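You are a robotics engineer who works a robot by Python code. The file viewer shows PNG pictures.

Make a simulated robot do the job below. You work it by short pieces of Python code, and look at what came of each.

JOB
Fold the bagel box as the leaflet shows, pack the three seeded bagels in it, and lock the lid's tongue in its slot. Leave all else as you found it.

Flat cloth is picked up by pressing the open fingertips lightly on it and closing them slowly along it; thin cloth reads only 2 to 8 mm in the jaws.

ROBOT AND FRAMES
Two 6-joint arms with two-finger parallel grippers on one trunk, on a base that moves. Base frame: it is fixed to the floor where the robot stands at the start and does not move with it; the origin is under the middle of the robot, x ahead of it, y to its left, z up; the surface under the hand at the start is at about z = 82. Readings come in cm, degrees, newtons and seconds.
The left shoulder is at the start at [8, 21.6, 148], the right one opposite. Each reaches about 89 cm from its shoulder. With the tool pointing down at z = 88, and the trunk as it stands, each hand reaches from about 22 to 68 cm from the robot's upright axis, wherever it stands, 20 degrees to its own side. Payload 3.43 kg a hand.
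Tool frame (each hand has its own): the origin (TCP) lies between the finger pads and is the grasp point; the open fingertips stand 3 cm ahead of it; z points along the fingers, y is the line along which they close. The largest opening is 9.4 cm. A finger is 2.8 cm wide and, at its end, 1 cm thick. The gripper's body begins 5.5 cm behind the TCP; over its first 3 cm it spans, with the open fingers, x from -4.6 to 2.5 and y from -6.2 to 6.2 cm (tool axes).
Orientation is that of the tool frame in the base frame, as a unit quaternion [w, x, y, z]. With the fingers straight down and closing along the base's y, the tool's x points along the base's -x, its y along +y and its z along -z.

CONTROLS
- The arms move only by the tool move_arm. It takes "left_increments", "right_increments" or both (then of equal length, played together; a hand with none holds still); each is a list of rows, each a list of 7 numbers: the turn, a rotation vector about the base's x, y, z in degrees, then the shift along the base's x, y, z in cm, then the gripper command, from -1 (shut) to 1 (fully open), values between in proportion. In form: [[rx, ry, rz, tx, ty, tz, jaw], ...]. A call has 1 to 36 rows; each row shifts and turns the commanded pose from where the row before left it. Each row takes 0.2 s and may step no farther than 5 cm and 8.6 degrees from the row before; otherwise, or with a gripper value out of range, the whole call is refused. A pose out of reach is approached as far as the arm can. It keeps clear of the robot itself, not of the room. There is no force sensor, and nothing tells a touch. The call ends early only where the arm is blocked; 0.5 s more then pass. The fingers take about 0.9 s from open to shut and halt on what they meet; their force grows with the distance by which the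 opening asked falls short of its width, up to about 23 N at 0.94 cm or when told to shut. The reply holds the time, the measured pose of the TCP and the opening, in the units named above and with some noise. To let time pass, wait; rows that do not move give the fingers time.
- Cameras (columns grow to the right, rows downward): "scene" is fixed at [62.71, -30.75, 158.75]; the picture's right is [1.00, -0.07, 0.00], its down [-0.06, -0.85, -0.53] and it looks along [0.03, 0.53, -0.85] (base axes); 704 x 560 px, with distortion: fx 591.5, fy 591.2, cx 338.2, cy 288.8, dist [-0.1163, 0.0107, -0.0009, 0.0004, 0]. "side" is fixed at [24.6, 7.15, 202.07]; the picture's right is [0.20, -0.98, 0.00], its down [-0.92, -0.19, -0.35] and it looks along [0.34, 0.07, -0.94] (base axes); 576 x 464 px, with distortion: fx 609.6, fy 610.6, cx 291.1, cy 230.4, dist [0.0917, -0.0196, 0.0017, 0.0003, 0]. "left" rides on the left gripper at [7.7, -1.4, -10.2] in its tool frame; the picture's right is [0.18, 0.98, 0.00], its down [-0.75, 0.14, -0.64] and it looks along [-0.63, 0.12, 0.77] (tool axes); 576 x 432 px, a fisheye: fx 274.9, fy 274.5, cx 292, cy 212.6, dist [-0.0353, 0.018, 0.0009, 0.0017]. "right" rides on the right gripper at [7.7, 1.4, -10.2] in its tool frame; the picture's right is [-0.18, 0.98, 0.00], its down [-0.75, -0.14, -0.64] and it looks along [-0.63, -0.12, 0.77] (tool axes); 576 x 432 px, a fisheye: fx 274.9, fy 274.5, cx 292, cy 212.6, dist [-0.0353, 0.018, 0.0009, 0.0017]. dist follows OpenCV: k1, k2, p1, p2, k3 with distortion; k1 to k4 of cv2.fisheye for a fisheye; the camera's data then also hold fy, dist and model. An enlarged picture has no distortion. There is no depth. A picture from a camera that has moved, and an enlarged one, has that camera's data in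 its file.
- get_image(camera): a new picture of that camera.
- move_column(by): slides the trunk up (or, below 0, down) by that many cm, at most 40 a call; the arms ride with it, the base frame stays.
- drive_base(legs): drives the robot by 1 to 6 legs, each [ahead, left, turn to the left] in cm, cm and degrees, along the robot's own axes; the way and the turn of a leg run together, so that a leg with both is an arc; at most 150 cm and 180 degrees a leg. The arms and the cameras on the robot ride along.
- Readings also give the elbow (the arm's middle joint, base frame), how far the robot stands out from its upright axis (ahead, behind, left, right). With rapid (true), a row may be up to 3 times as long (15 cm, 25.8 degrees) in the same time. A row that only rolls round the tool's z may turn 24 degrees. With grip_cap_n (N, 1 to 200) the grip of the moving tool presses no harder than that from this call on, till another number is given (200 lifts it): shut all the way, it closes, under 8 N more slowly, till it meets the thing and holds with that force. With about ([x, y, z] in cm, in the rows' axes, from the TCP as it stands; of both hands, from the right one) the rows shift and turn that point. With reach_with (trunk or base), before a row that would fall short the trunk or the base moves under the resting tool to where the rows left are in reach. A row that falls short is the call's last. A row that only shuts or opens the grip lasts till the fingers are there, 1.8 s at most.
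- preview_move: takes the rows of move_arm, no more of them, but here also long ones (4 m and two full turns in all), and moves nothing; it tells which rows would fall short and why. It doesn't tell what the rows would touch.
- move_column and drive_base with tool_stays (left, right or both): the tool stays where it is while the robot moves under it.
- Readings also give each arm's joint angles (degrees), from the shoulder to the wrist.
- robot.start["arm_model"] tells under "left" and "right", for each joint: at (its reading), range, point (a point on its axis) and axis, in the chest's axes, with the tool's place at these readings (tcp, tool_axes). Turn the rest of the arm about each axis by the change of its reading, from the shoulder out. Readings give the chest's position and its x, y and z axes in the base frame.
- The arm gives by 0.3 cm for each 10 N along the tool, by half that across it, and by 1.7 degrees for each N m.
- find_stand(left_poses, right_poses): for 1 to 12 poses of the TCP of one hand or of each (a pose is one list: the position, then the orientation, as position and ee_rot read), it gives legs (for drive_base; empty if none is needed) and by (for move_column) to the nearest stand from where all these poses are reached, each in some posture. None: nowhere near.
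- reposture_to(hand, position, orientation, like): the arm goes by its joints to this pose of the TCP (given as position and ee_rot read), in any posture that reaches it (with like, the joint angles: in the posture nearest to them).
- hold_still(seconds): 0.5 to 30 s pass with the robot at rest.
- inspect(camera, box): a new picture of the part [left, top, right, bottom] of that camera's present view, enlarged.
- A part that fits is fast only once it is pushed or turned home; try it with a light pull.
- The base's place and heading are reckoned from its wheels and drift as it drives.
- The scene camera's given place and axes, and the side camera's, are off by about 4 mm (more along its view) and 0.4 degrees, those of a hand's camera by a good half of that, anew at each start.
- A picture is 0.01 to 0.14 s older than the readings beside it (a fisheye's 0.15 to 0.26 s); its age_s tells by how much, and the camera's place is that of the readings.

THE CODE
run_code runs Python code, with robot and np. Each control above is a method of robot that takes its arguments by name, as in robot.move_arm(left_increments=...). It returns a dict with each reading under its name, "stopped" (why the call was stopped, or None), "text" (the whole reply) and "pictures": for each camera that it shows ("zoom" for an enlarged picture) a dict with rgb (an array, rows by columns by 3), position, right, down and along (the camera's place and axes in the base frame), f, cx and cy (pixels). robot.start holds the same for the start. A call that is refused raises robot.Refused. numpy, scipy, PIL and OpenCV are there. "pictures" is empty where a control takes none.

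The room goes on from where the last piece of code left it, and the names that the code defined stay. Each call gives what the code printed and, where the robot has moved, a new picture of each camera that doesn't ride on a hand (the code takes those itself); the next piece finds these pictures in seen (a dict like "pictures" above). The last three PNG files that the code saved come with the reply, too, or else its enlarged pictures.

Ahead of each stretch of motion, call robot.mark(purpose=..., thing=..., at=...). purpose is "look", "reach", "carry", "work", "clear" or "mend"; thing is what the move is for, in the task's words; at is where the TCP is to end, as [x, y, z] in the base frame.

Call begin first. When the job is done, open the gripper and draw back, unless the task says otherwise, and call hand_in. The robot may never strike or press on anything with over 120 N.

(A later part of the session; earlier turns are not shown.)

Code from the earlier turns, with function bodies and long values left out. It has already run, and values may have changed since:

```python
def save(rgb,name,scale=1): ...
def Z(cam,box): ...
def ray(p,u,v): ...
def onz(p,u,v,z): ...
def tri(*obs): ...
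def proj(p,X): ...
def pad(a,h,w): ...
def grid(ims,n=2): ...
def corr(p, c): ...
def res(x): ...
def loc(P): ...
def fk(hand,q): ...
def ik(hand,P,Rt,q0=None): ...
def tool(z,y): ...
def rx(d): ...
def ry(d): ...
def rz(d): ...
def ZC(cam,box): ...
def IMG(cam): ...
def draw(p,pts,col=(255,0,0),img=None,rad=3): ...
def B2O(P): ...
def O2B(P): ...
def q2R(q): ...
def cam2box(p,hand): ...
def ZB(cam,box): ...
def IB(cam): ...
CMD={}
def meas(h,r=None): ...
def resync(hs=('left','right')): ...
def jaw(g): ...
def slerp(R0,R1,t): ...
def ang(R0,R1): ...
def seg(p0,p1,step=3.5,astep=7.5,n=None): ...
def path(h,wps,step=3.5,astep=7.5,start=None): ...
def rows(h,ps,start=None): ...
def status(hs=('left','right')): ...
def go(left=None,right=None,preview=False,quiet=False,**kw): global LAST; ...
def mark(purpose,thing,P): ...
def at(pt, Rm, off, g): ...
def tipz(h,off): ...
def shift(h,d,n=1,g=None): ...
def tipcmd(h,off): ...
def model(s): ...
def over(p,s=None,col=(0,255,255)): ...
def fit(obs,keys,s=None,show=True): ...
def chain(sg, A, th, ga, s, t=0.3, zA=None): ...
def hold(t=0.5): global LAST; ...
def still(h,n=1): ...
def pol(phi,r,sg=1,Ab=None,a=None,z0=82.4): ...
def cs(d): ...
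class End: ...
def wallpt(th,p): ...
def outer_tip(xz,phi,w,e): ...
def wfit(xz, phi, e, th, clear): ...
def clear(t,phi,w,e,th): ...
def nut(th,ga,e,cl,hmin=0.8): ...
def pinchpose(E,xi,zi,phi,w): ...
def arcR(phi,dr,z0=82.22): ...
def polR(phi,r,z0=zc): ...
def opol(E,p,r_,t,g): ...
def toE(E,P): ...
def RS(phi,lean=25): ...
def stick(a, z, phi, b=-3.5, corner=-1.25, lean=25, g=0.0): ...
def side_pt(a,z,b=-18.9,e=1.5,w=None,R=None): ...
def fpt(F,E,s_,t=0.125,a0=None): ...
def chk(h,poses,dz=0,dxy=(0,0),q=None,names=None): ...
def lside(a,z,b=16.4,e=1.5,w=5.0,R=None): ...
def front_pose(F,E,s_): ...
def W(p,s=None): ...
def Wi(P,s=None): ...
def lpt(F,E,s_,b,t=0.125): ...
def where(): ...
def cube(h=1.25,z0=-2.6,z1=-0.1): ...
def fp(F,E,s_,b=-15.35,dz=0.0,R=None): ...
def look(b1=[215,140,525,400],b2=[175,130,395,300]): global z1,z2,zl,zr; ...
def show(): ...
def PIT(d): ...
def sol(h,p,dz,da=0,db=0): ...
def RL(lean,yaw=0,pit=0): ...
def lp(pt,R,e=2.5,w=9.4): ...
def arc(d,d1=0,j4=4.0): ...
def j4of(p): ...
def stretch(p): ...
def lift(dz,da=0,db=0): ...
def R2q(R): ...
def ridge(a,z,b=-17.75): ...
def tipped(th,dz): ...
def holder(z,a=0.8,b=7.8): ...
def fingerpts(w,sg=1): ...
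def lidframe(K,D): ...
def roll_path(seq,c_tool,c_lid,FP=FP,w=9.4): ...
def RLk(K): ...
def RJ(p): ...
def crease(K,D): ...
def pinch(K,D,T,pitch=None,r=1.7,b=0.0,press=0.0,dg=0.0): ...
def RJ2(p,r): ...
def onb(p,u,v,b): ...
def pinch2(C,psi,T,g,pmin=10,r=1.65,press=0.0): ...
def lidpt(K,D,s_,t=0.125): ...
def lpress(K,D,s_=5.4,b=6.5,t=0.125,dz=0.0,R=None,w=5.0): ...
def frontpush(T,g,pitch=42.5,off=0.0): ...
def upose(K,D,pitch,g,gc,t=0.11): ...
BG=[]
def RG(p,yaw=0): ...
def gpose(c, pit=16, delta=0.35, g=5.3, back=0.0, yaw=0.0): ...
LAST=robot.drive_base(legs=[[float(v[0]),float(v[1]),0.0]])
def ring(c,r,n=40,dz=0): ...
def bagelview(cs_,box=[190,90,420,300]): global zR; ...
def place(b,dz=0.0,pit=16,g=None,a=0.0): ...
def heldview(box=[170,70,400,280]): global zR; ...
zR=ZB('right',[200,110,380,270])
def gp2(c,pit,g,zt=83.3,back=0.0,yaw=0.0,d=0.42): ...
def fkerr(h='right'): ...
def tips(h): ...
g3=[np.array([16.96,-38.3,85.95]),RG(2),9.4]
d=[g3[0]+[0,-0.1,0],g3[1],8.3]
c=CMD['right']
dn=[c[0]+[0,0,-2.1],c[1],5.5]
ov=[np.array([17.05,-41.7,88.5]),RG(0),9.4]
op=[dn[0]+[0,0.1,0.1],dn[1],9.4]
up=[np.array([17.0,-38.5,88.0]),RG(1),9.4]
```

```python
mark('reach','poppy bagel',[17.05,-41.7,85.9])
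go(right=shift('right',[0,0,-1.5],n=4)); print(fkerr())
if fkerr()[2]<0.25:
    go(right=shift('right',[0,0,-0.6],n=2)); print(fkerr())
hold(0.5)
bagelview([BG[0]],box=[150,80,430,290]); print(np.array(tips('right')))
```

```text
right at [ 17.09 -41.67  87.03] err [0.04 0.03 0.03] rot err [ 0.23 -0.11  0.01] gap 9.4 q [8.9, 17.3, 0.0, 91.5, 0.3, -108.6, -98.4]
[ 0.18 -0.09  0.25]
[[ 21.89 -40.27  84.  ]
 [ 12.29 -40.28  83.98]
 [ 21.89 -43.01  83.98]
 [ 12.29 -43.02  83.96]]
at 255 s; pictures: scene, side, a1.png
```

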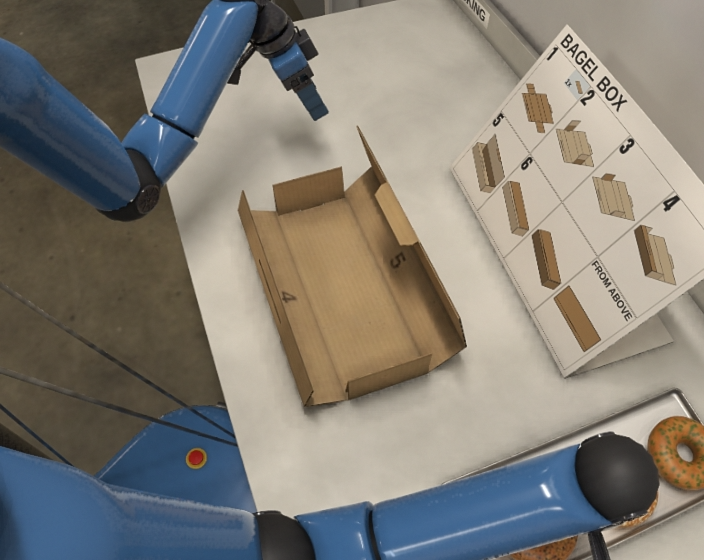

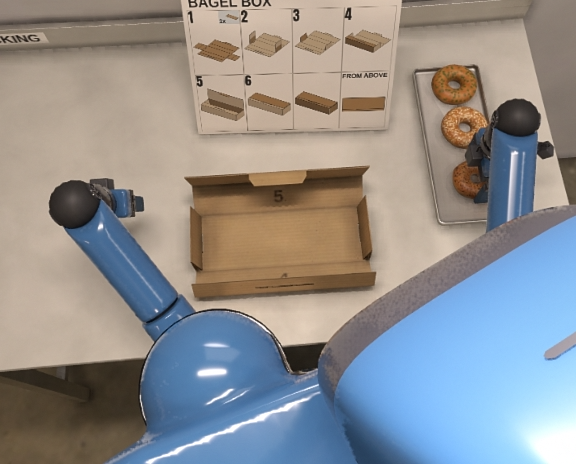

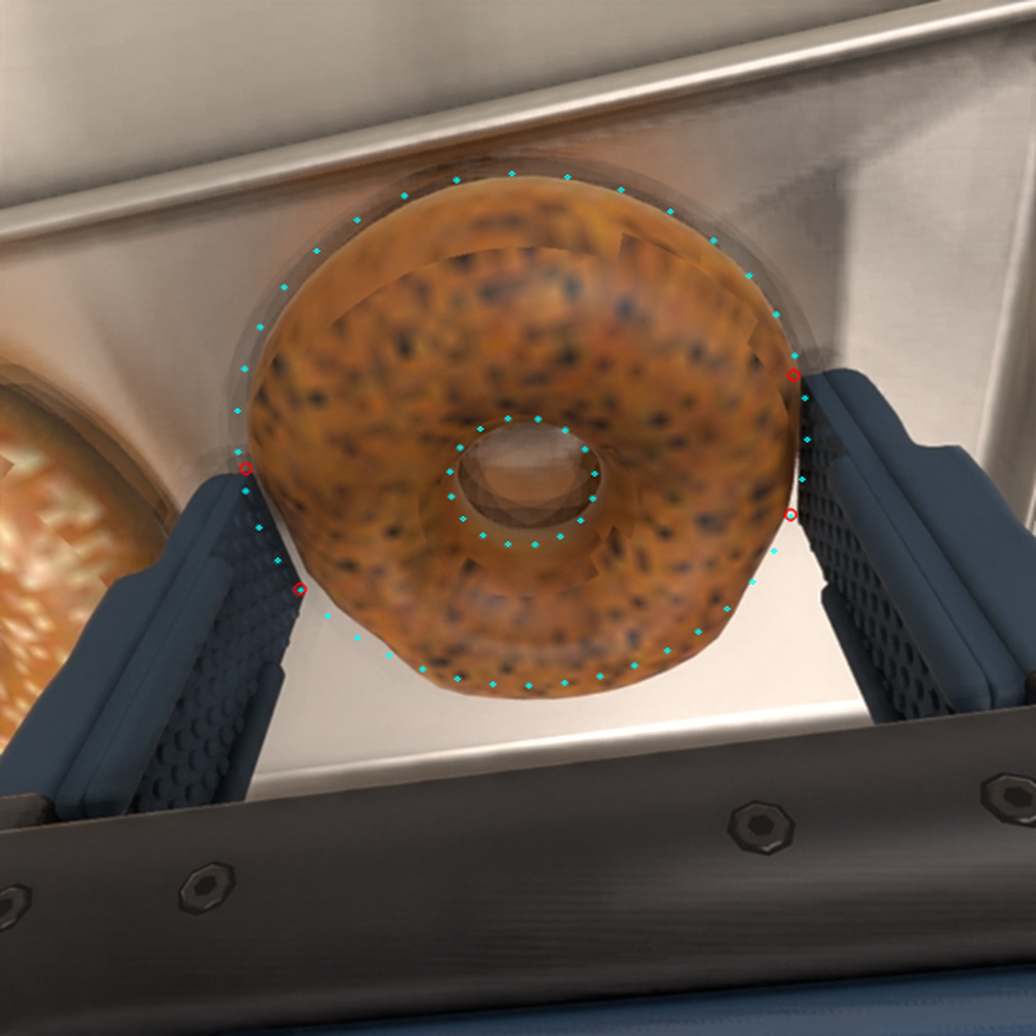

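```python
go(right=shift('right',[0,0,-0.6],n=2)); print(fkerr())
if fkerr()[2]<0.42:
    go(right=shift('right',[0,0,-0.5],n=2)); print(fkerr())
hold(0.5)
bagelview([BG[0]],box=[150,80,430,290]); print(np.array(tips('right')))
```

```text
right at [ 17.16 -41.67  86.52] err [0.11 0.03 0.12] rot err [ 0.14 -0.18  0.01] gap 9.4 q [8.9, 17.1, 0.0, 90.6, 0.3, -107.6, -98.3]
[ 0.15 -0.08  0.2 ]
right at [ 17.18 -41.7   86.07] err [ 0.13 -0.    0.17] rot err [ 0.14 -0.18  0.01] gap 9.4 q [8.9, 16.9, 0.0, 90.0, 0.3, -106.7, -98.3]
[ 0.15 -0.08  0.21]
[[ 21.99 -40.3   83.08]
 [ 12.39 -40.33  83.02]
 [ 22.   -43.04  83.08]
 [ 12.4  -43.07  83.02]]
at 257 s; pictures: scene, side, a1.png
```

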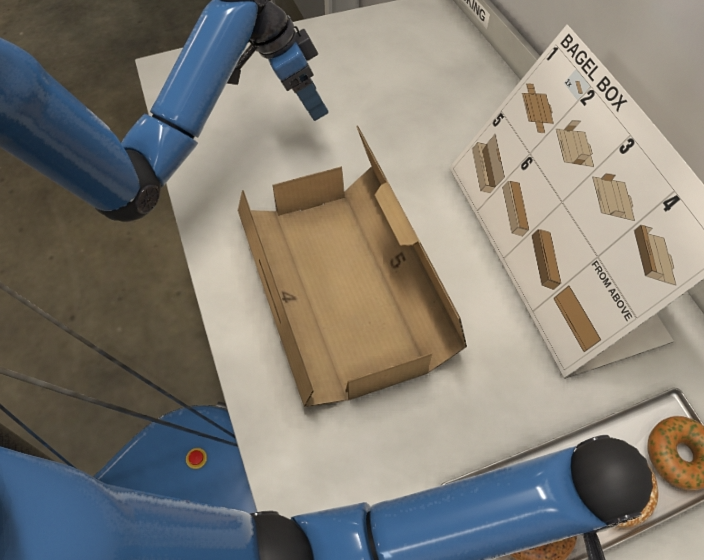

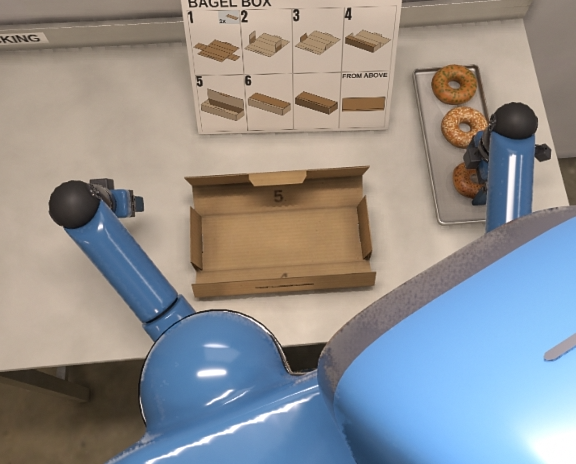

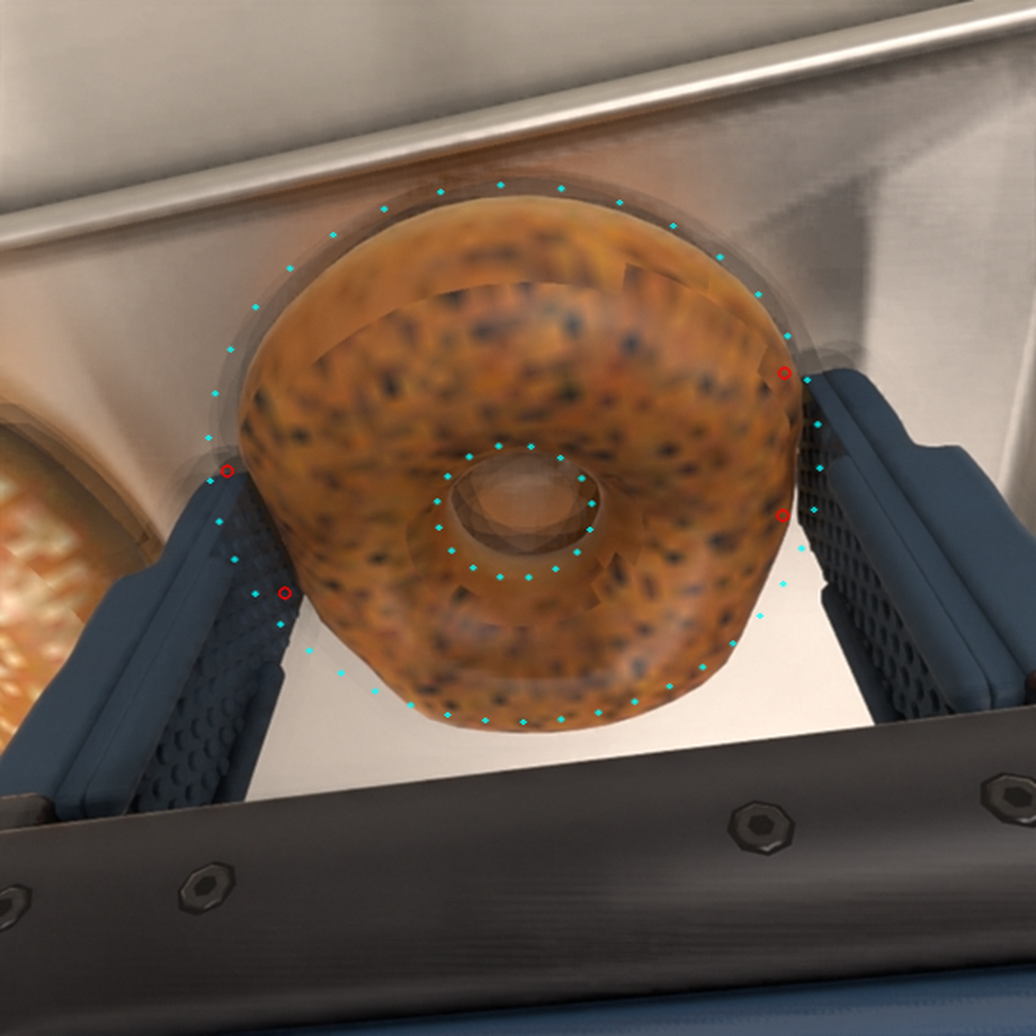

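```python
c=CMD['right']; d=[c[0]+[0,0,-0.35],c[1],9.4]
go(right=[d,[d[0],d[1],7.2],[d[0],d[1],7.2],[d[0],d[1],7.2]]); print(fkerr())
mark('carry','poppy bagel',CMD['right'][0]+[0,0,2.4])
go(right=shift('right',[0,0,2.4],n=3))
hold(0.5); print(LAST['right_finger_gap'])
bagelview([BG[0]+[0,0,2.2]],box=[150,80,430,290])
```

```text
right at [ 17.1  -41.69  85.72] err [0.05 0.01 0.17] rot err [-0.02 -0.73  0.17] gap 7.37 q [8.7, 16.7, 0.0, 89.6, 0.1, -105.8, -98.3]
[0.21 0.   0.18]
right at [ 16.97 -41.68  87.96] err [-0.08  0.02  0.01] rot err [ 0.02 -0.41  0.01] gap 7.36 q [8.8, 17.3, 0.0, 92.9, 0.2, -109.8, -98.3]
7.36
at 262 s; pictures: scene, side, a1.png
```

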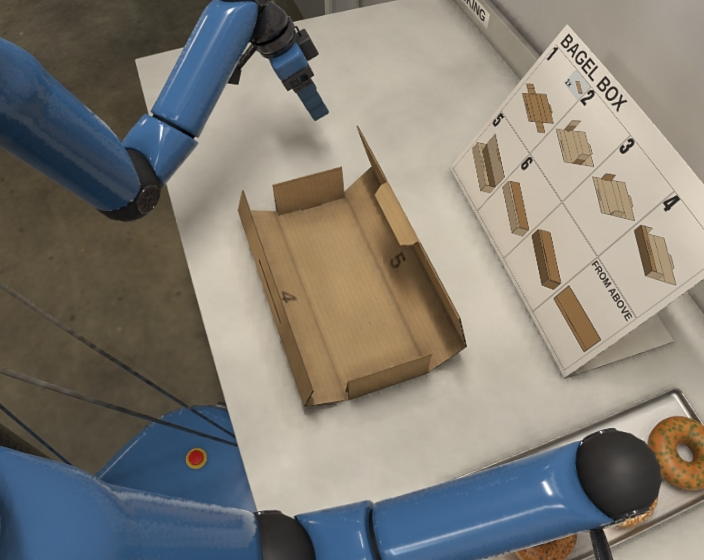

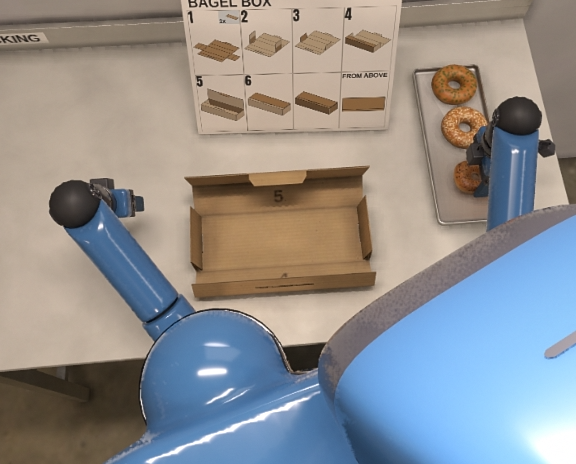

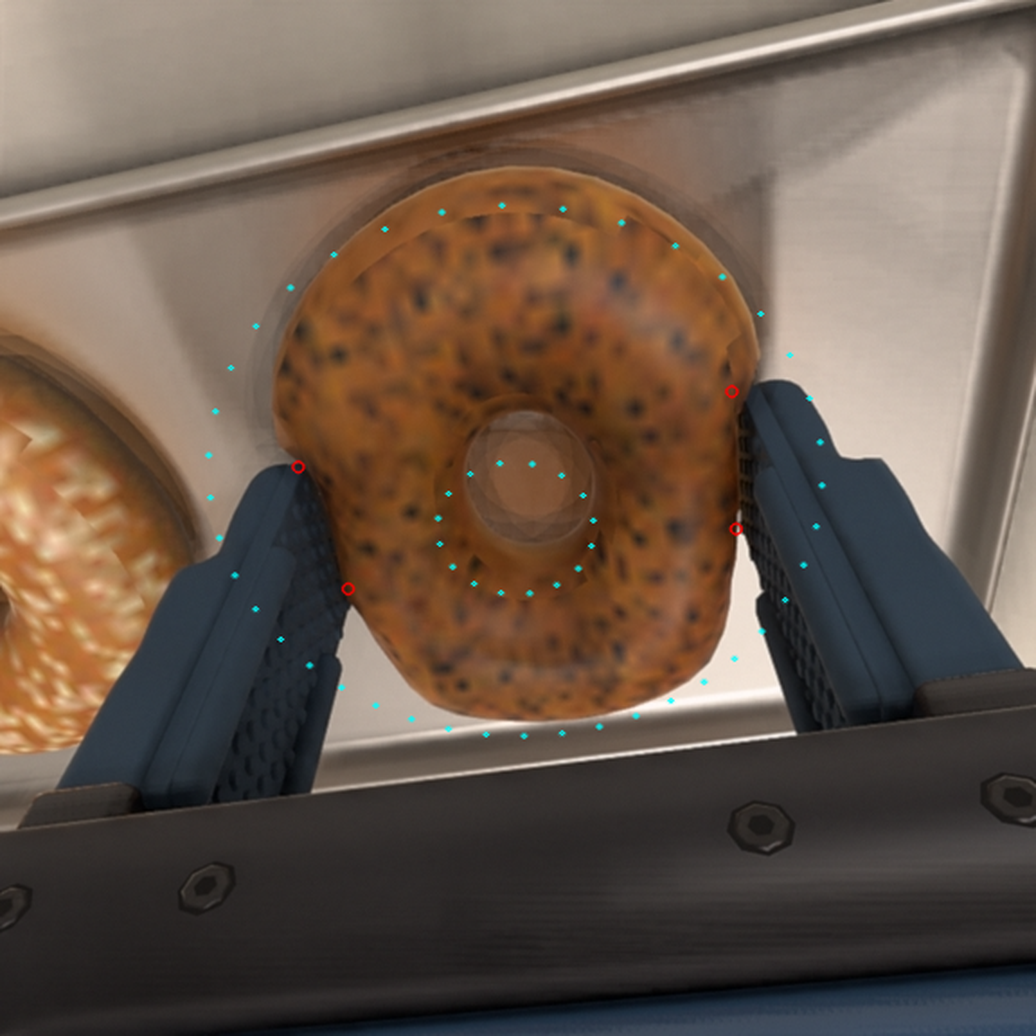

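```python
zs=ZB('side',[440,140,520,220]); zc=ZB('scene',[470,480,610,560])
ims=[]
for z_ in (zs,zc):
    im=draw(z_,ring(BG[0],4.97),(0,255,255),rad=1); im=draw(z_,ring(BG[0]+[0,0,2.2],4.97),(255,0,255),im,rad=1); im=draw(z_,tips('right'),img=im); ims.append(im)
save(ims[0],'a1.png',1.6); save(ims[1],'a2.png',1.5)
za=IB('right'); save(za['rgb'],'a3.png',1.6)
```

```text
at 262 s; pictures: a1.png, a2.png, a3.png
```

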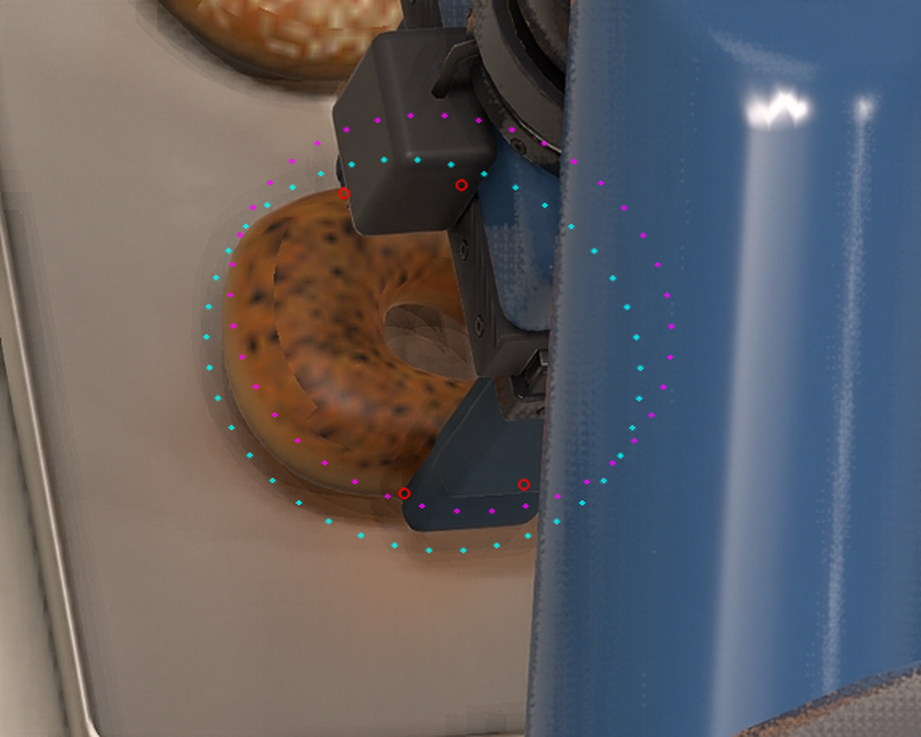

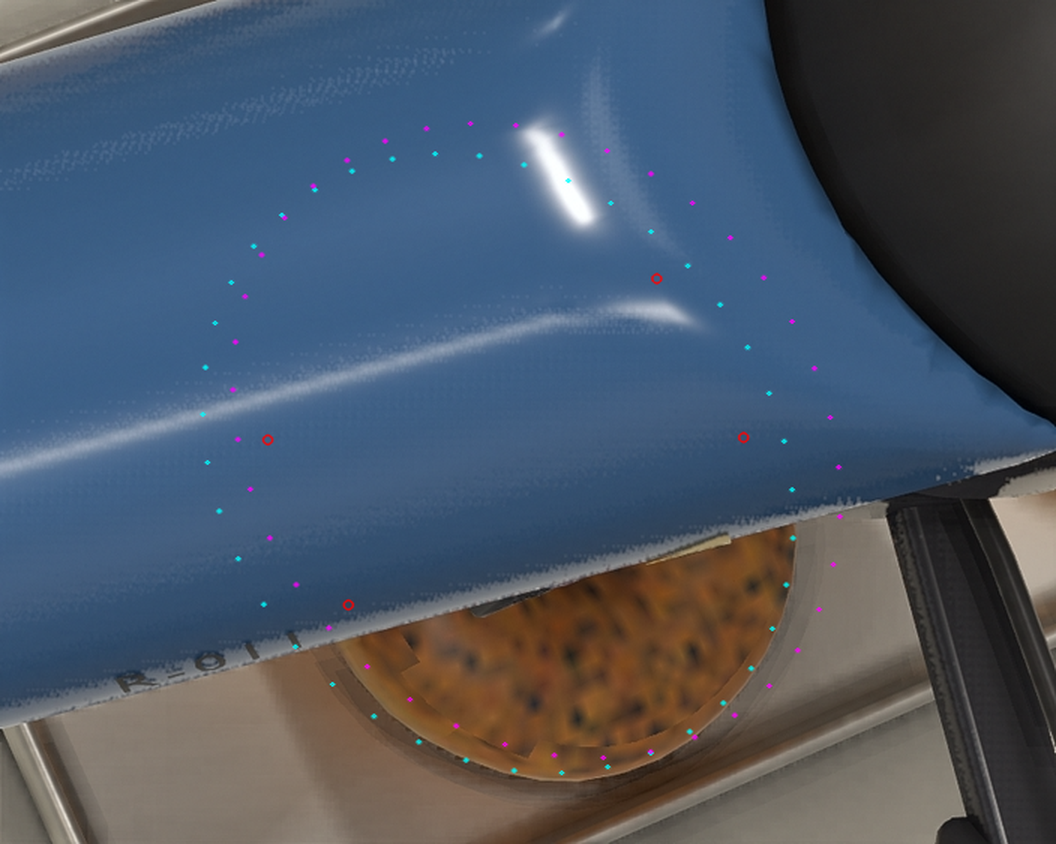

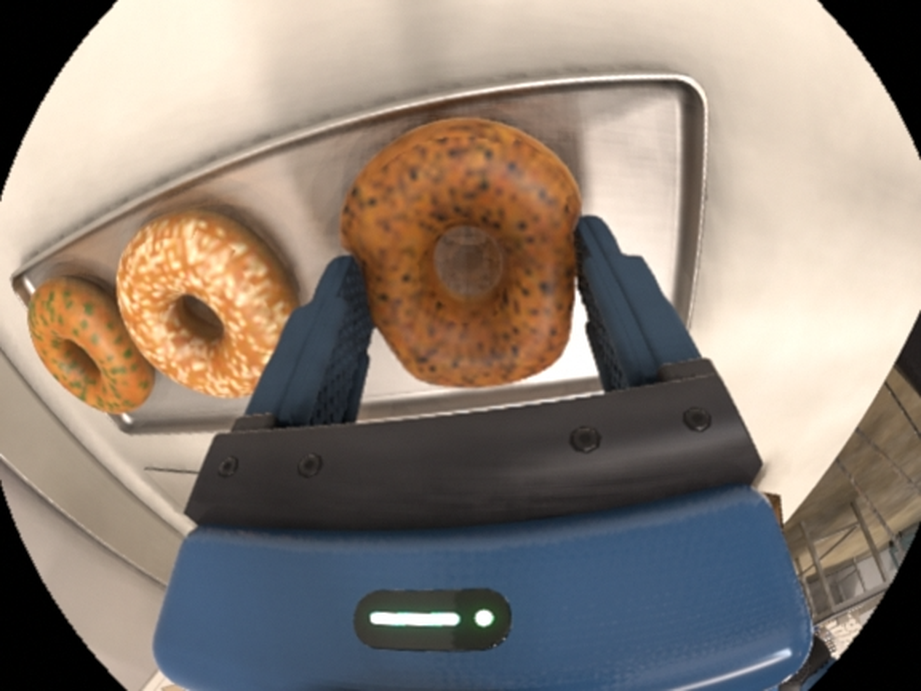

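```python
mark('carry','poppy bagel',CMD['right'][0]+[0,0,2.2])
go(right=shift('right',[0,0,2.2],n=3))
hold(0.5); print(LAST['right_finger_gap'])
bagelview([BG[0]+[0,0,4.4]],box=[150,80,430,290])
zs=ZB('side',[440,140,520,220]); zc=ZB('scene',[470,480,610,560])
ims=[]
for z_ in (zs,zc):
    im=draw(z_,ring(BG[0],4.97),(0,255,255),rad=1); im=draw(z_,ring(BG[0]+[0,0,4.4],4.97),(255,0,255),im,rad=1); im=draw(z_,tips('right'),img=im); ims.append(im)
save(grid(ims),'a2.png',1.3)
```

```text
right at [ 16.99 -41.78  90.06] err [-0.06 -0.08 -0.09] rot err [ 0.12 -0.34  0.17] gap 7.36 q [8.9, 18.2, 0.0, 95.7, 0.2, -113.5, -98.4]
7.36
at 264 s; pictures: scene, side, a1.png, a2.png
```

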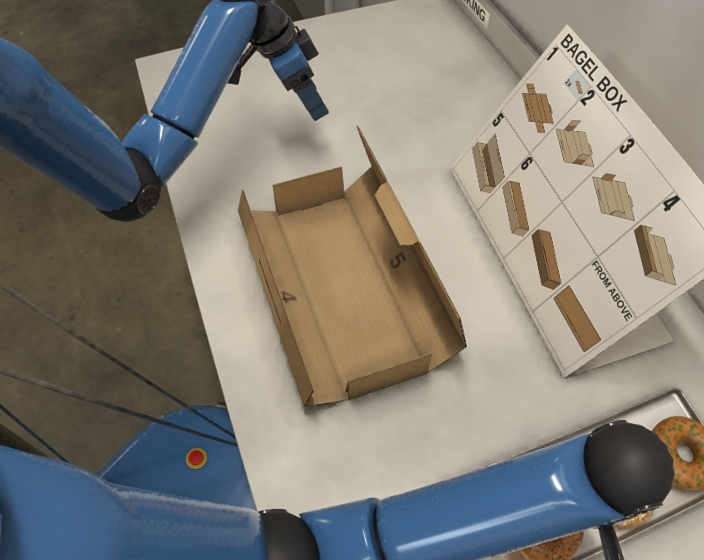

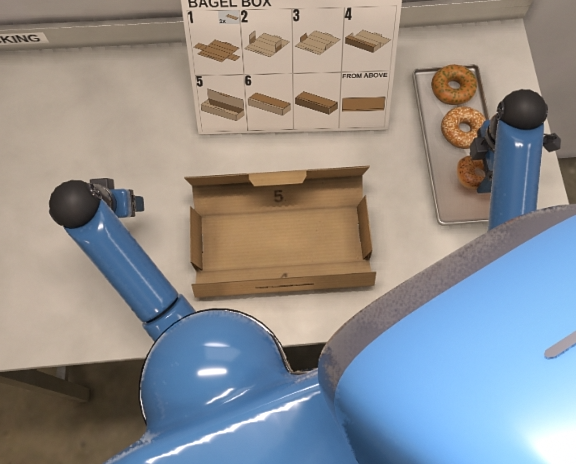

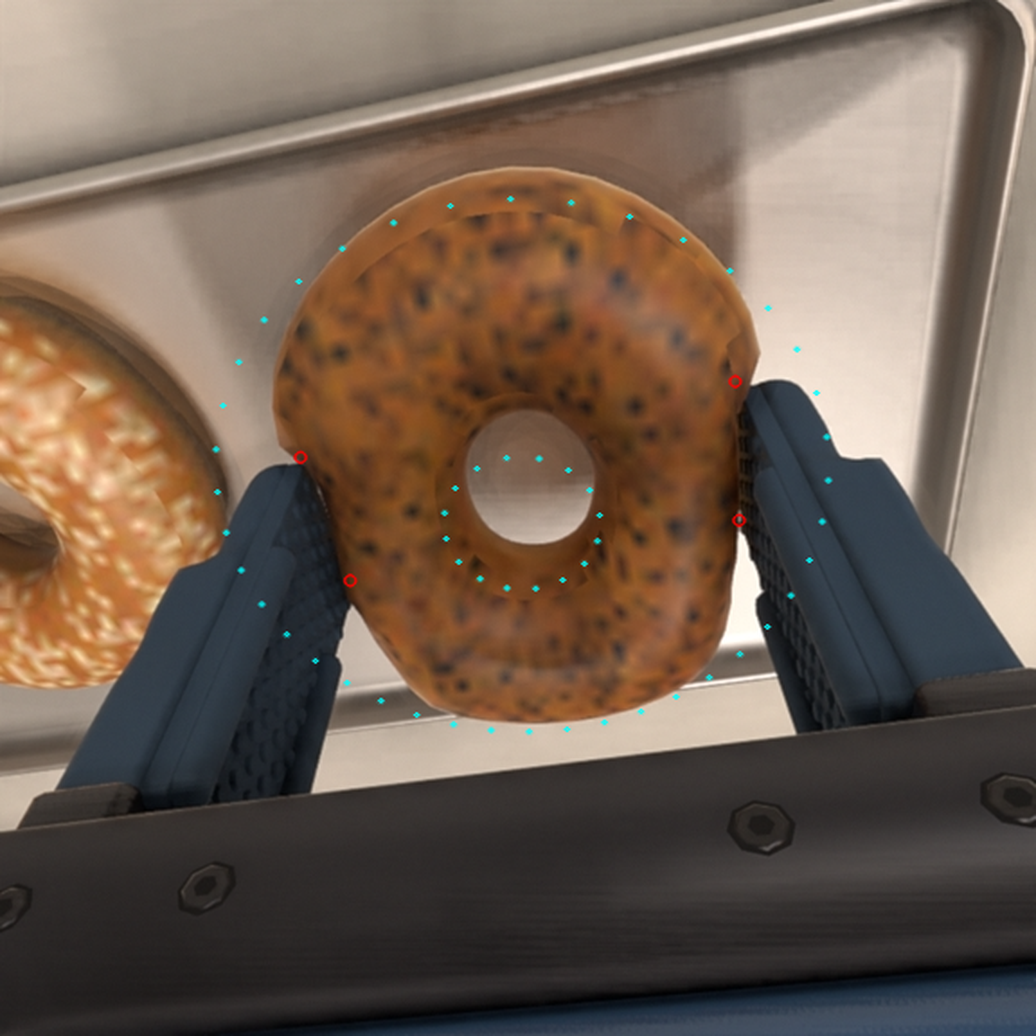

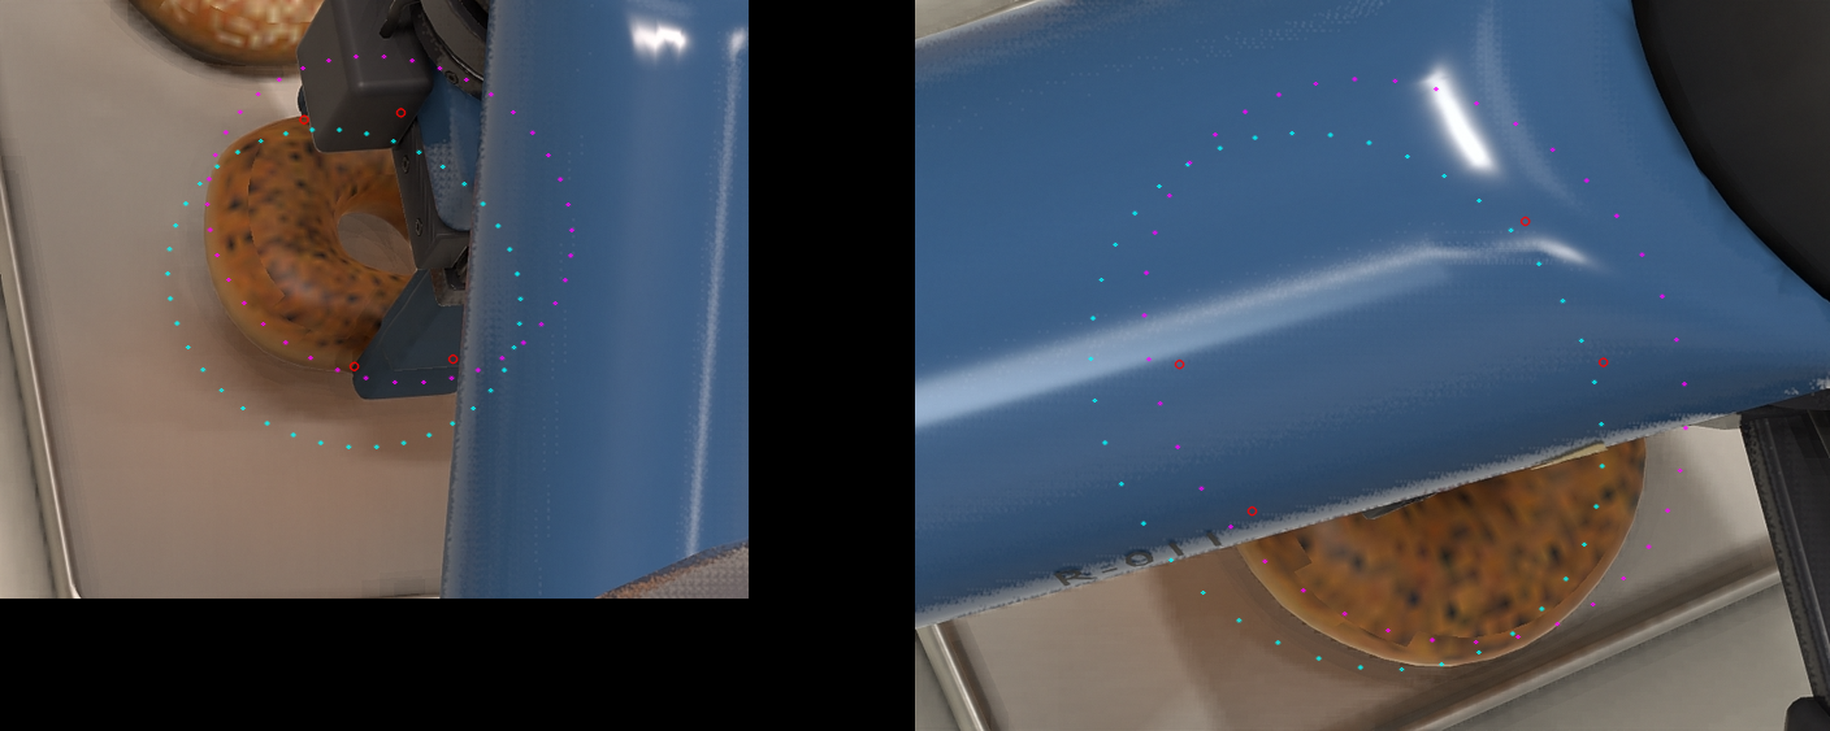

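```python
Pm,Rm_=meas('right')
for u,v in ((525,166),(535,721),(530,410),(530,545)):
    print([ (onz(zR,u/1.8,v/1.8,Pm[2]-3+dz)-Pm).round(2) for dz in (-0.3,0.3)])
g=7.2
def bp(a,b,z,pit,g,yaw=0): return [np.array([a,b,z],float),RG(pit,yaw),g]
tgt=W([0,10.6,0]); print(tgt)
wps=[bp(15.5,-39.5,94.2,14,g),bp(11,-33,95.8,19,g),bp(6.5,-24,95.8,20,g),bp(4.8,-12,95.3,18,g),bp(5.2,0,92.5,8,g),bp(6.6,8,90.2,2,g),bp(tgt[0],tgt[1],88.6,0,g,-0.5)]
chk('right',wps)
ps=path('right',wps,step=3.2,astep=5); go(right=ps,preview=True)
```

```text
[array([-0.91, -5.05, -3.3 ]), array([-0.94, -5.16, -2.7 ])]
[array([ 0.96,  6.3 , -3.3 ]), array([ 0.86,  5.68, -2.7 ])]
[array([-0.31, -1.35, -3.3 ]), array([-0.36, -1.62, -2.7 ])]
[array([ 0.19,  1.42, -3.3 ]), array([ 0.12,  1.02, -2.7 ])]
[ 7.42 10.86 82.25]
   right  [ 15.5 -39.5  94.2] [   7.   11.    0.  113.    2. -110.  -96.] 0.0
   right  [ 11.  -33.   95.8] [  -4.    3.    0.  126.   -1. -109.  -87.] 0.0
   right  [  6.5 -24.   95.8] [ -22.   -2.    0.  130.   -8. -110.  -72.] 0.0
   right  [  4.8 -12.   95.3] [ -41.    6.    0.  120.  -13. -112.  -55.] 0.0
   right  [ 5.2  0.  92.5] [ -49.   21.    0.   95.   -6. -111.  -44.] 0.0
   right  [ 6.6  8.  90.2] [ -52.   34.    0.   70.   -2. -103.  -39.] 0.0
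   right  [ 7.4 10.9 88.6] [-52.  40.   0.  56.   0. -97. -37.] 0.0
23 rows every row is in reach
at 264 s; pictures: scene, side
```

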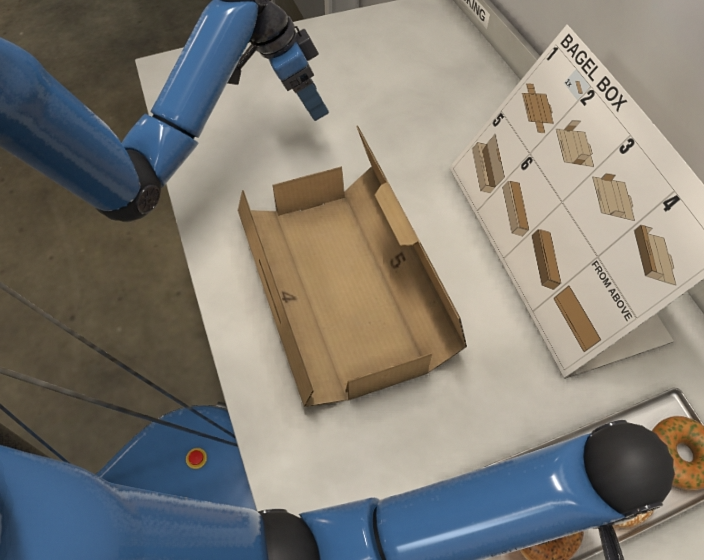

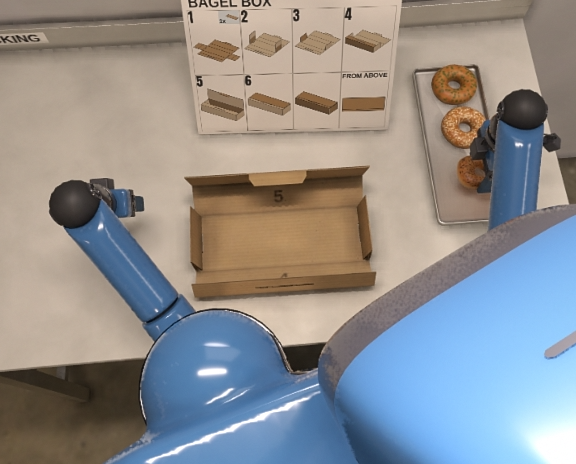

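```python
mark('carry','poppy bagel',[tgt[0],tgt[1],86.3])
go(right=ps)
hold(0.5)
zR=ZB('right',[120,60,460,330]); save(over(zR),'a1.png',1.7)
z2=ZB('side',[175,130,395,300]); save(over(z2),'a2.png',1.5)
z1=ZB('scene',[215,140,525,400]); save(over(z1),'a3.png',1.3)
```

```text
right at [ 7.43 11.06 88.62] err [0.01 0.21 0.02] rot err [ 0.3  -0.21 -0.07] gap 7.36 q [-52.0, 39.8, 0.0, 57.1, -0.2, -96.6, -36.9]
at 269 s; pictures: scene, side, a1.png, a2.png, a3.png
```

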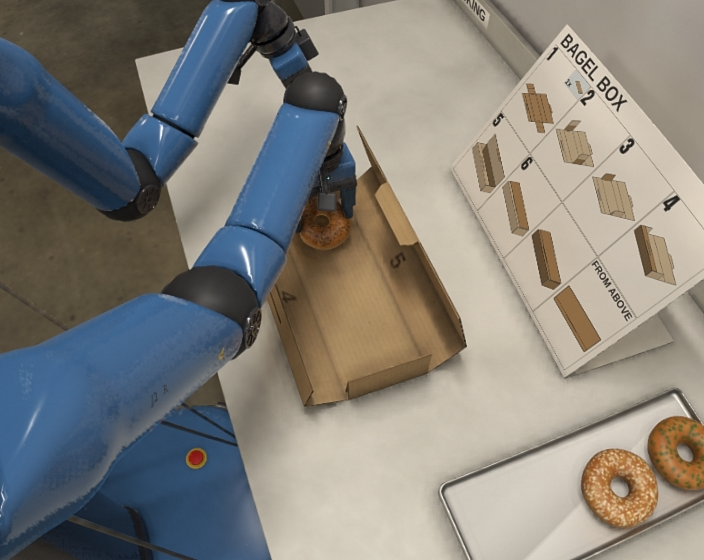

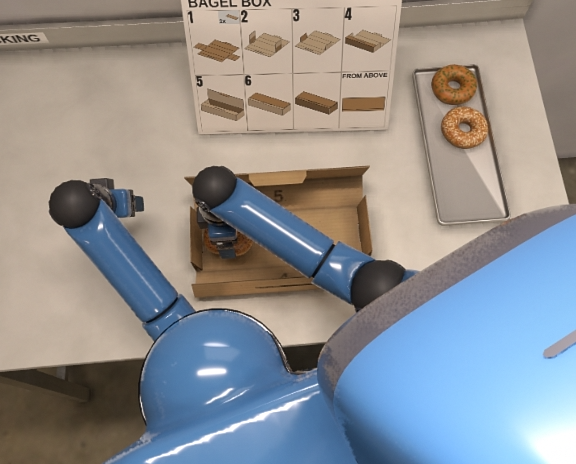

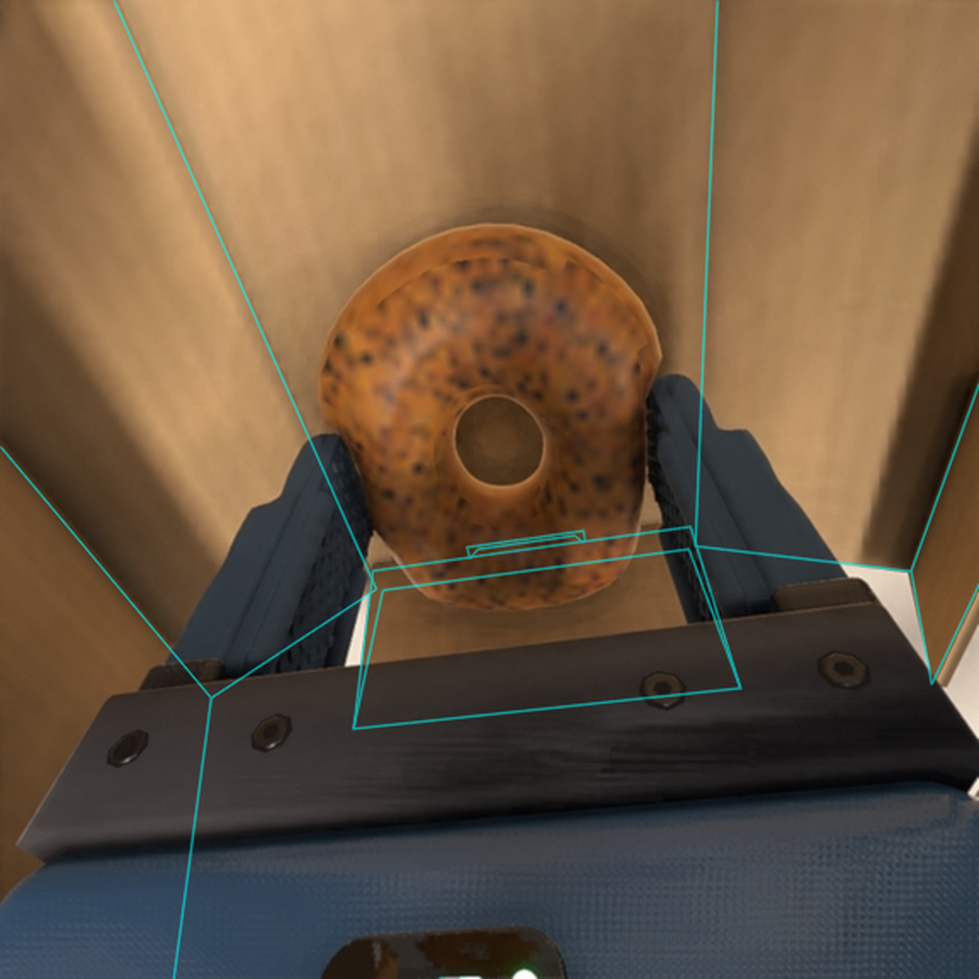

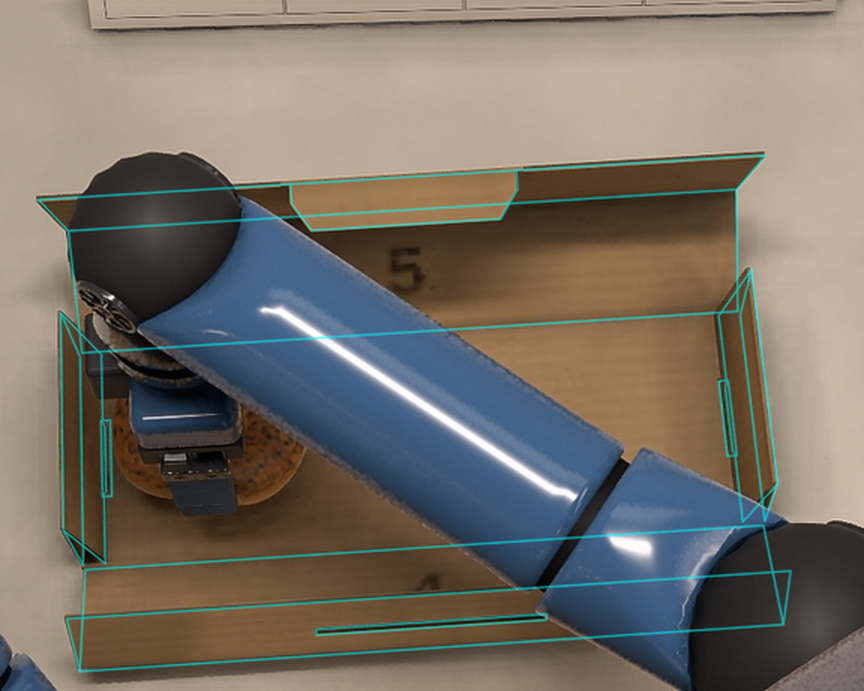

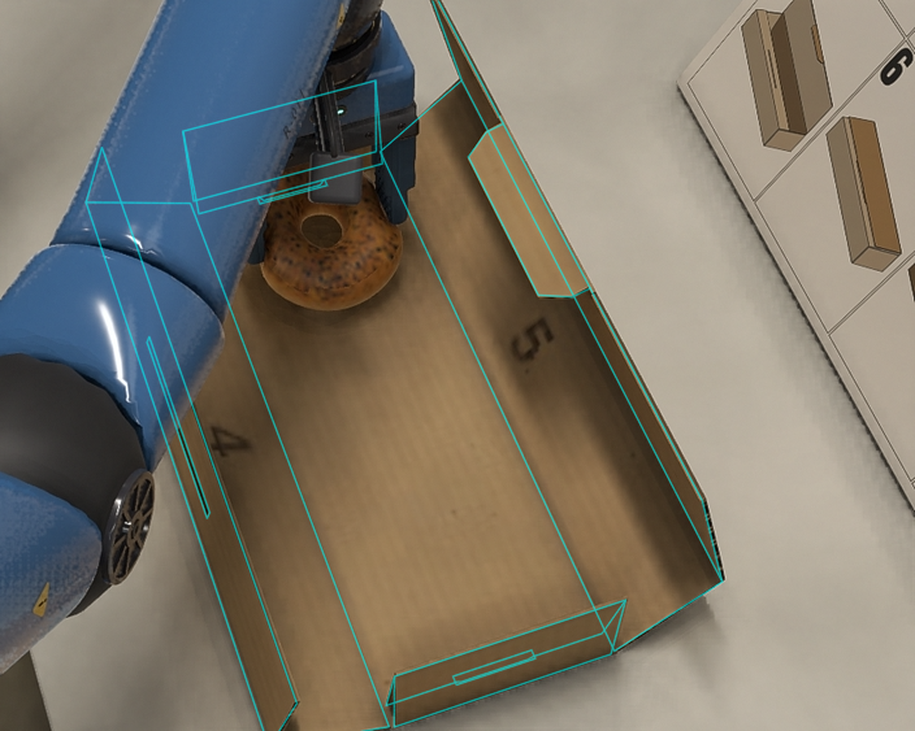

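```python
c=CMD['right']; d=[c[0]+[0,0,-2.3],c[1],7.2]
go(right=seg(c,d,n=4),quiet=True)
mark('clear','poppy bagel',d[0]+[0,0,3])
o=[d[0],d[1],9.4]; u=[d[0]+[-0.2,0,3.2],d[1],9.4]
go(right=[o,o]+seg(o,u,n=4))
hold(0.5)
zR=ZB('right',[120,60,460,330]); save(over(zR),'a1.png',1.7)
z1=ZB('scene',[215,140,525,400]); save(over(z1),'a3.png',1.3)
```

```text
right at [ 7.17 10.73 89.55] err [-0.06 -0.12  0.05] rot err [ 0.11 -0.34 -0.23] gap 9.33 q [-52.0, 39.3, 0.0, 59.6, -0.2, -98.5, -36.9]
at 273 s; pictures: scene, side, a1.png, a3.png
```

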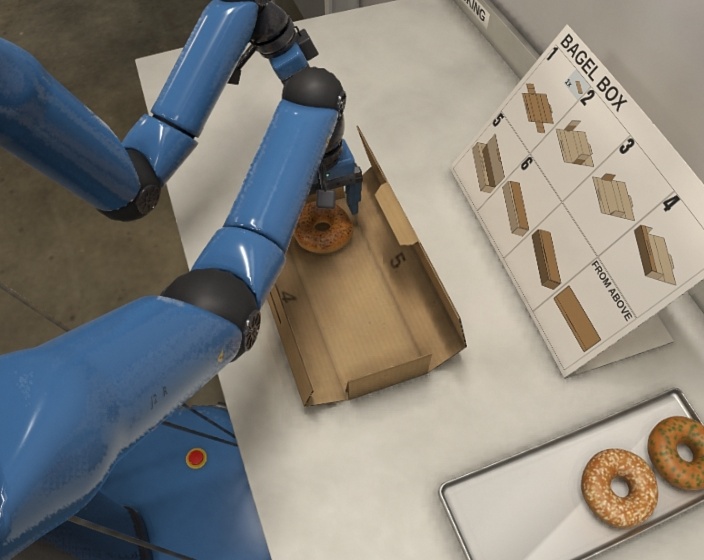

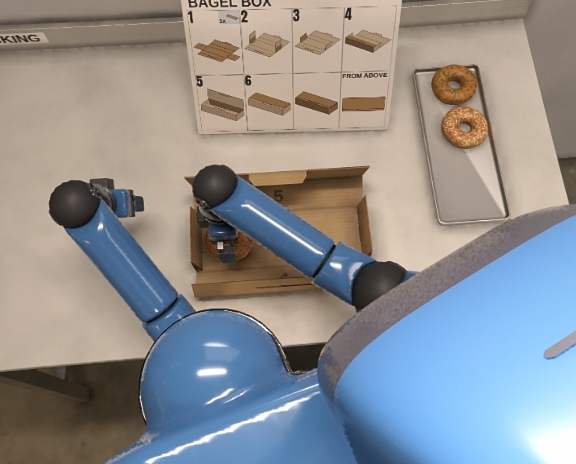

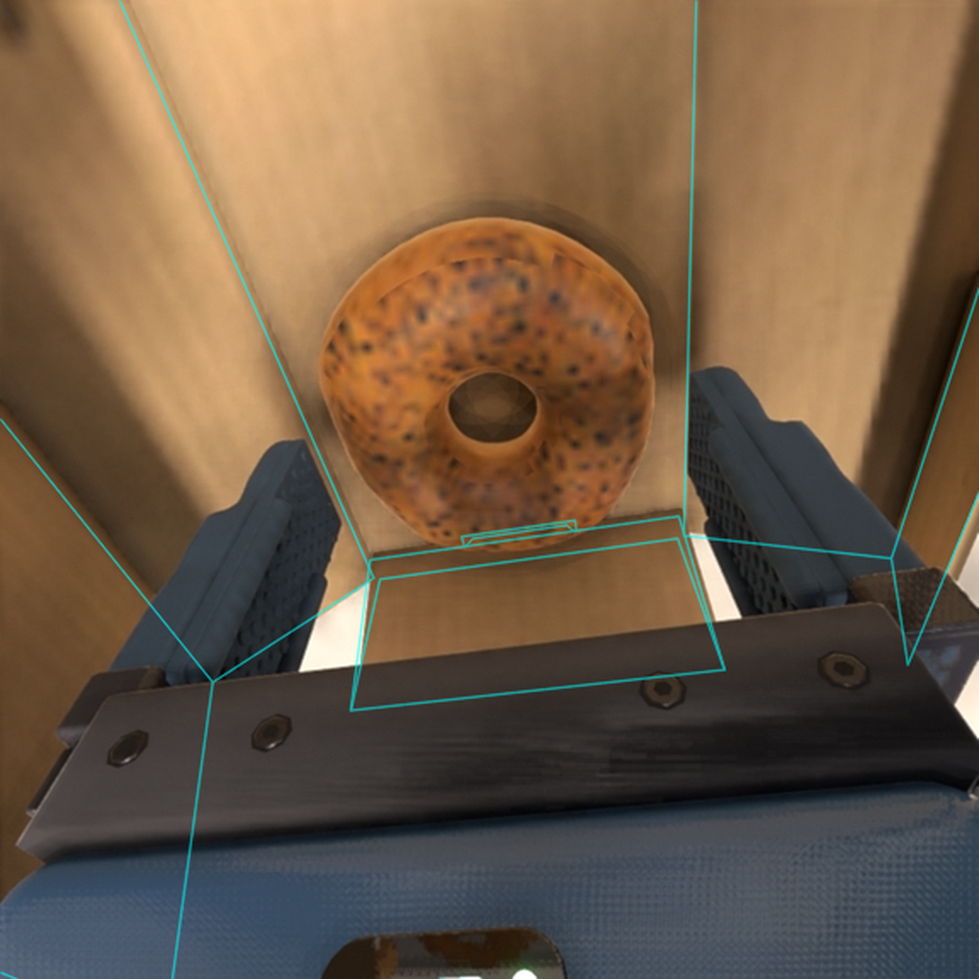

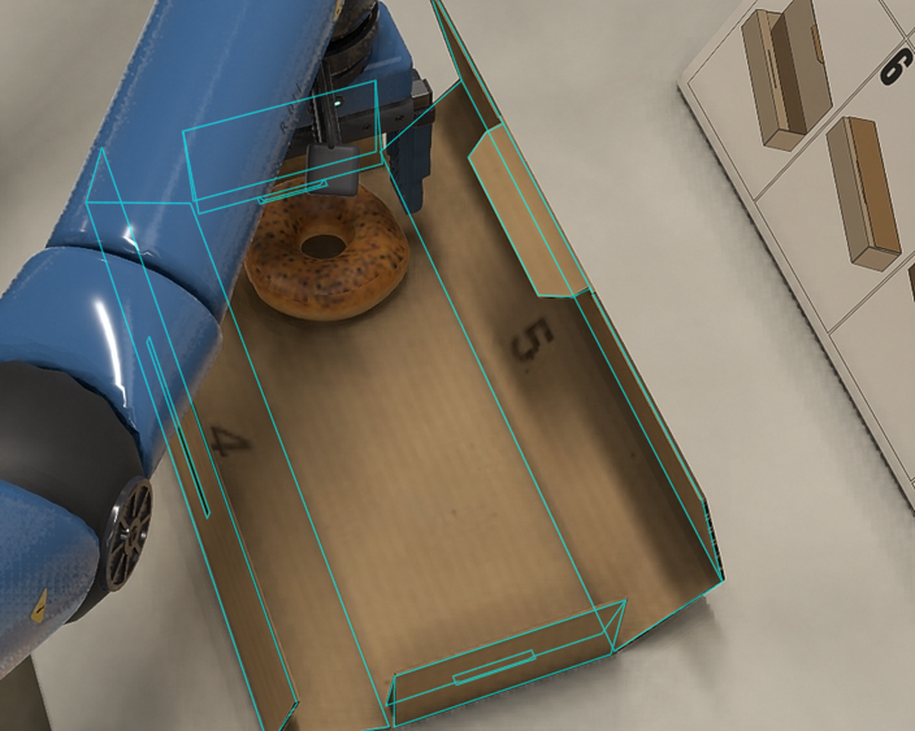

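```python
g=9.4
wps=[bp(5.6,6,91.3,6,g),bp(5.0,-3,93.0,12,g),bp(5.0,-13,93.8,16,g),bp(8,-26,93.8,17,g),bp(16,-37,92,9,g),bp(25,-41.3,89.8,1,g),bp(29.3,-41.6,88.6,0,g)]
ps=path('right',wps,step=4.2,astep=6); go(right=ps,preview=True)
mark('reach','sesame bagel',[29.3,-41.6,85.6])
go(right=ps); hold(0.5); print(fkerr())
bagelview([BG[1]],box=[150,80,430,290]); print(np.array(tips('right')))
```

```text
21 rows every row is in reach
right at [ 29.38 -41.61  88.55] err [ 0.08 -0.01 -0.05] rot err [ 0.55 -0.16 -0.09] gap 9.33 q [7.2, 39.0, 0.0, 58.7, 0.5, -97.5, -96.5]
[ 0.07 -0.28  0.13]
[[ 34.16 -40.2   85.56]
 [ 24.63 -40.19  85.53]
 [ 34.16 -42.94  85.53]
 [ 24.63 -42.93  85.5 ]]
at 278 s; pictures: scene, side, a1.png
```

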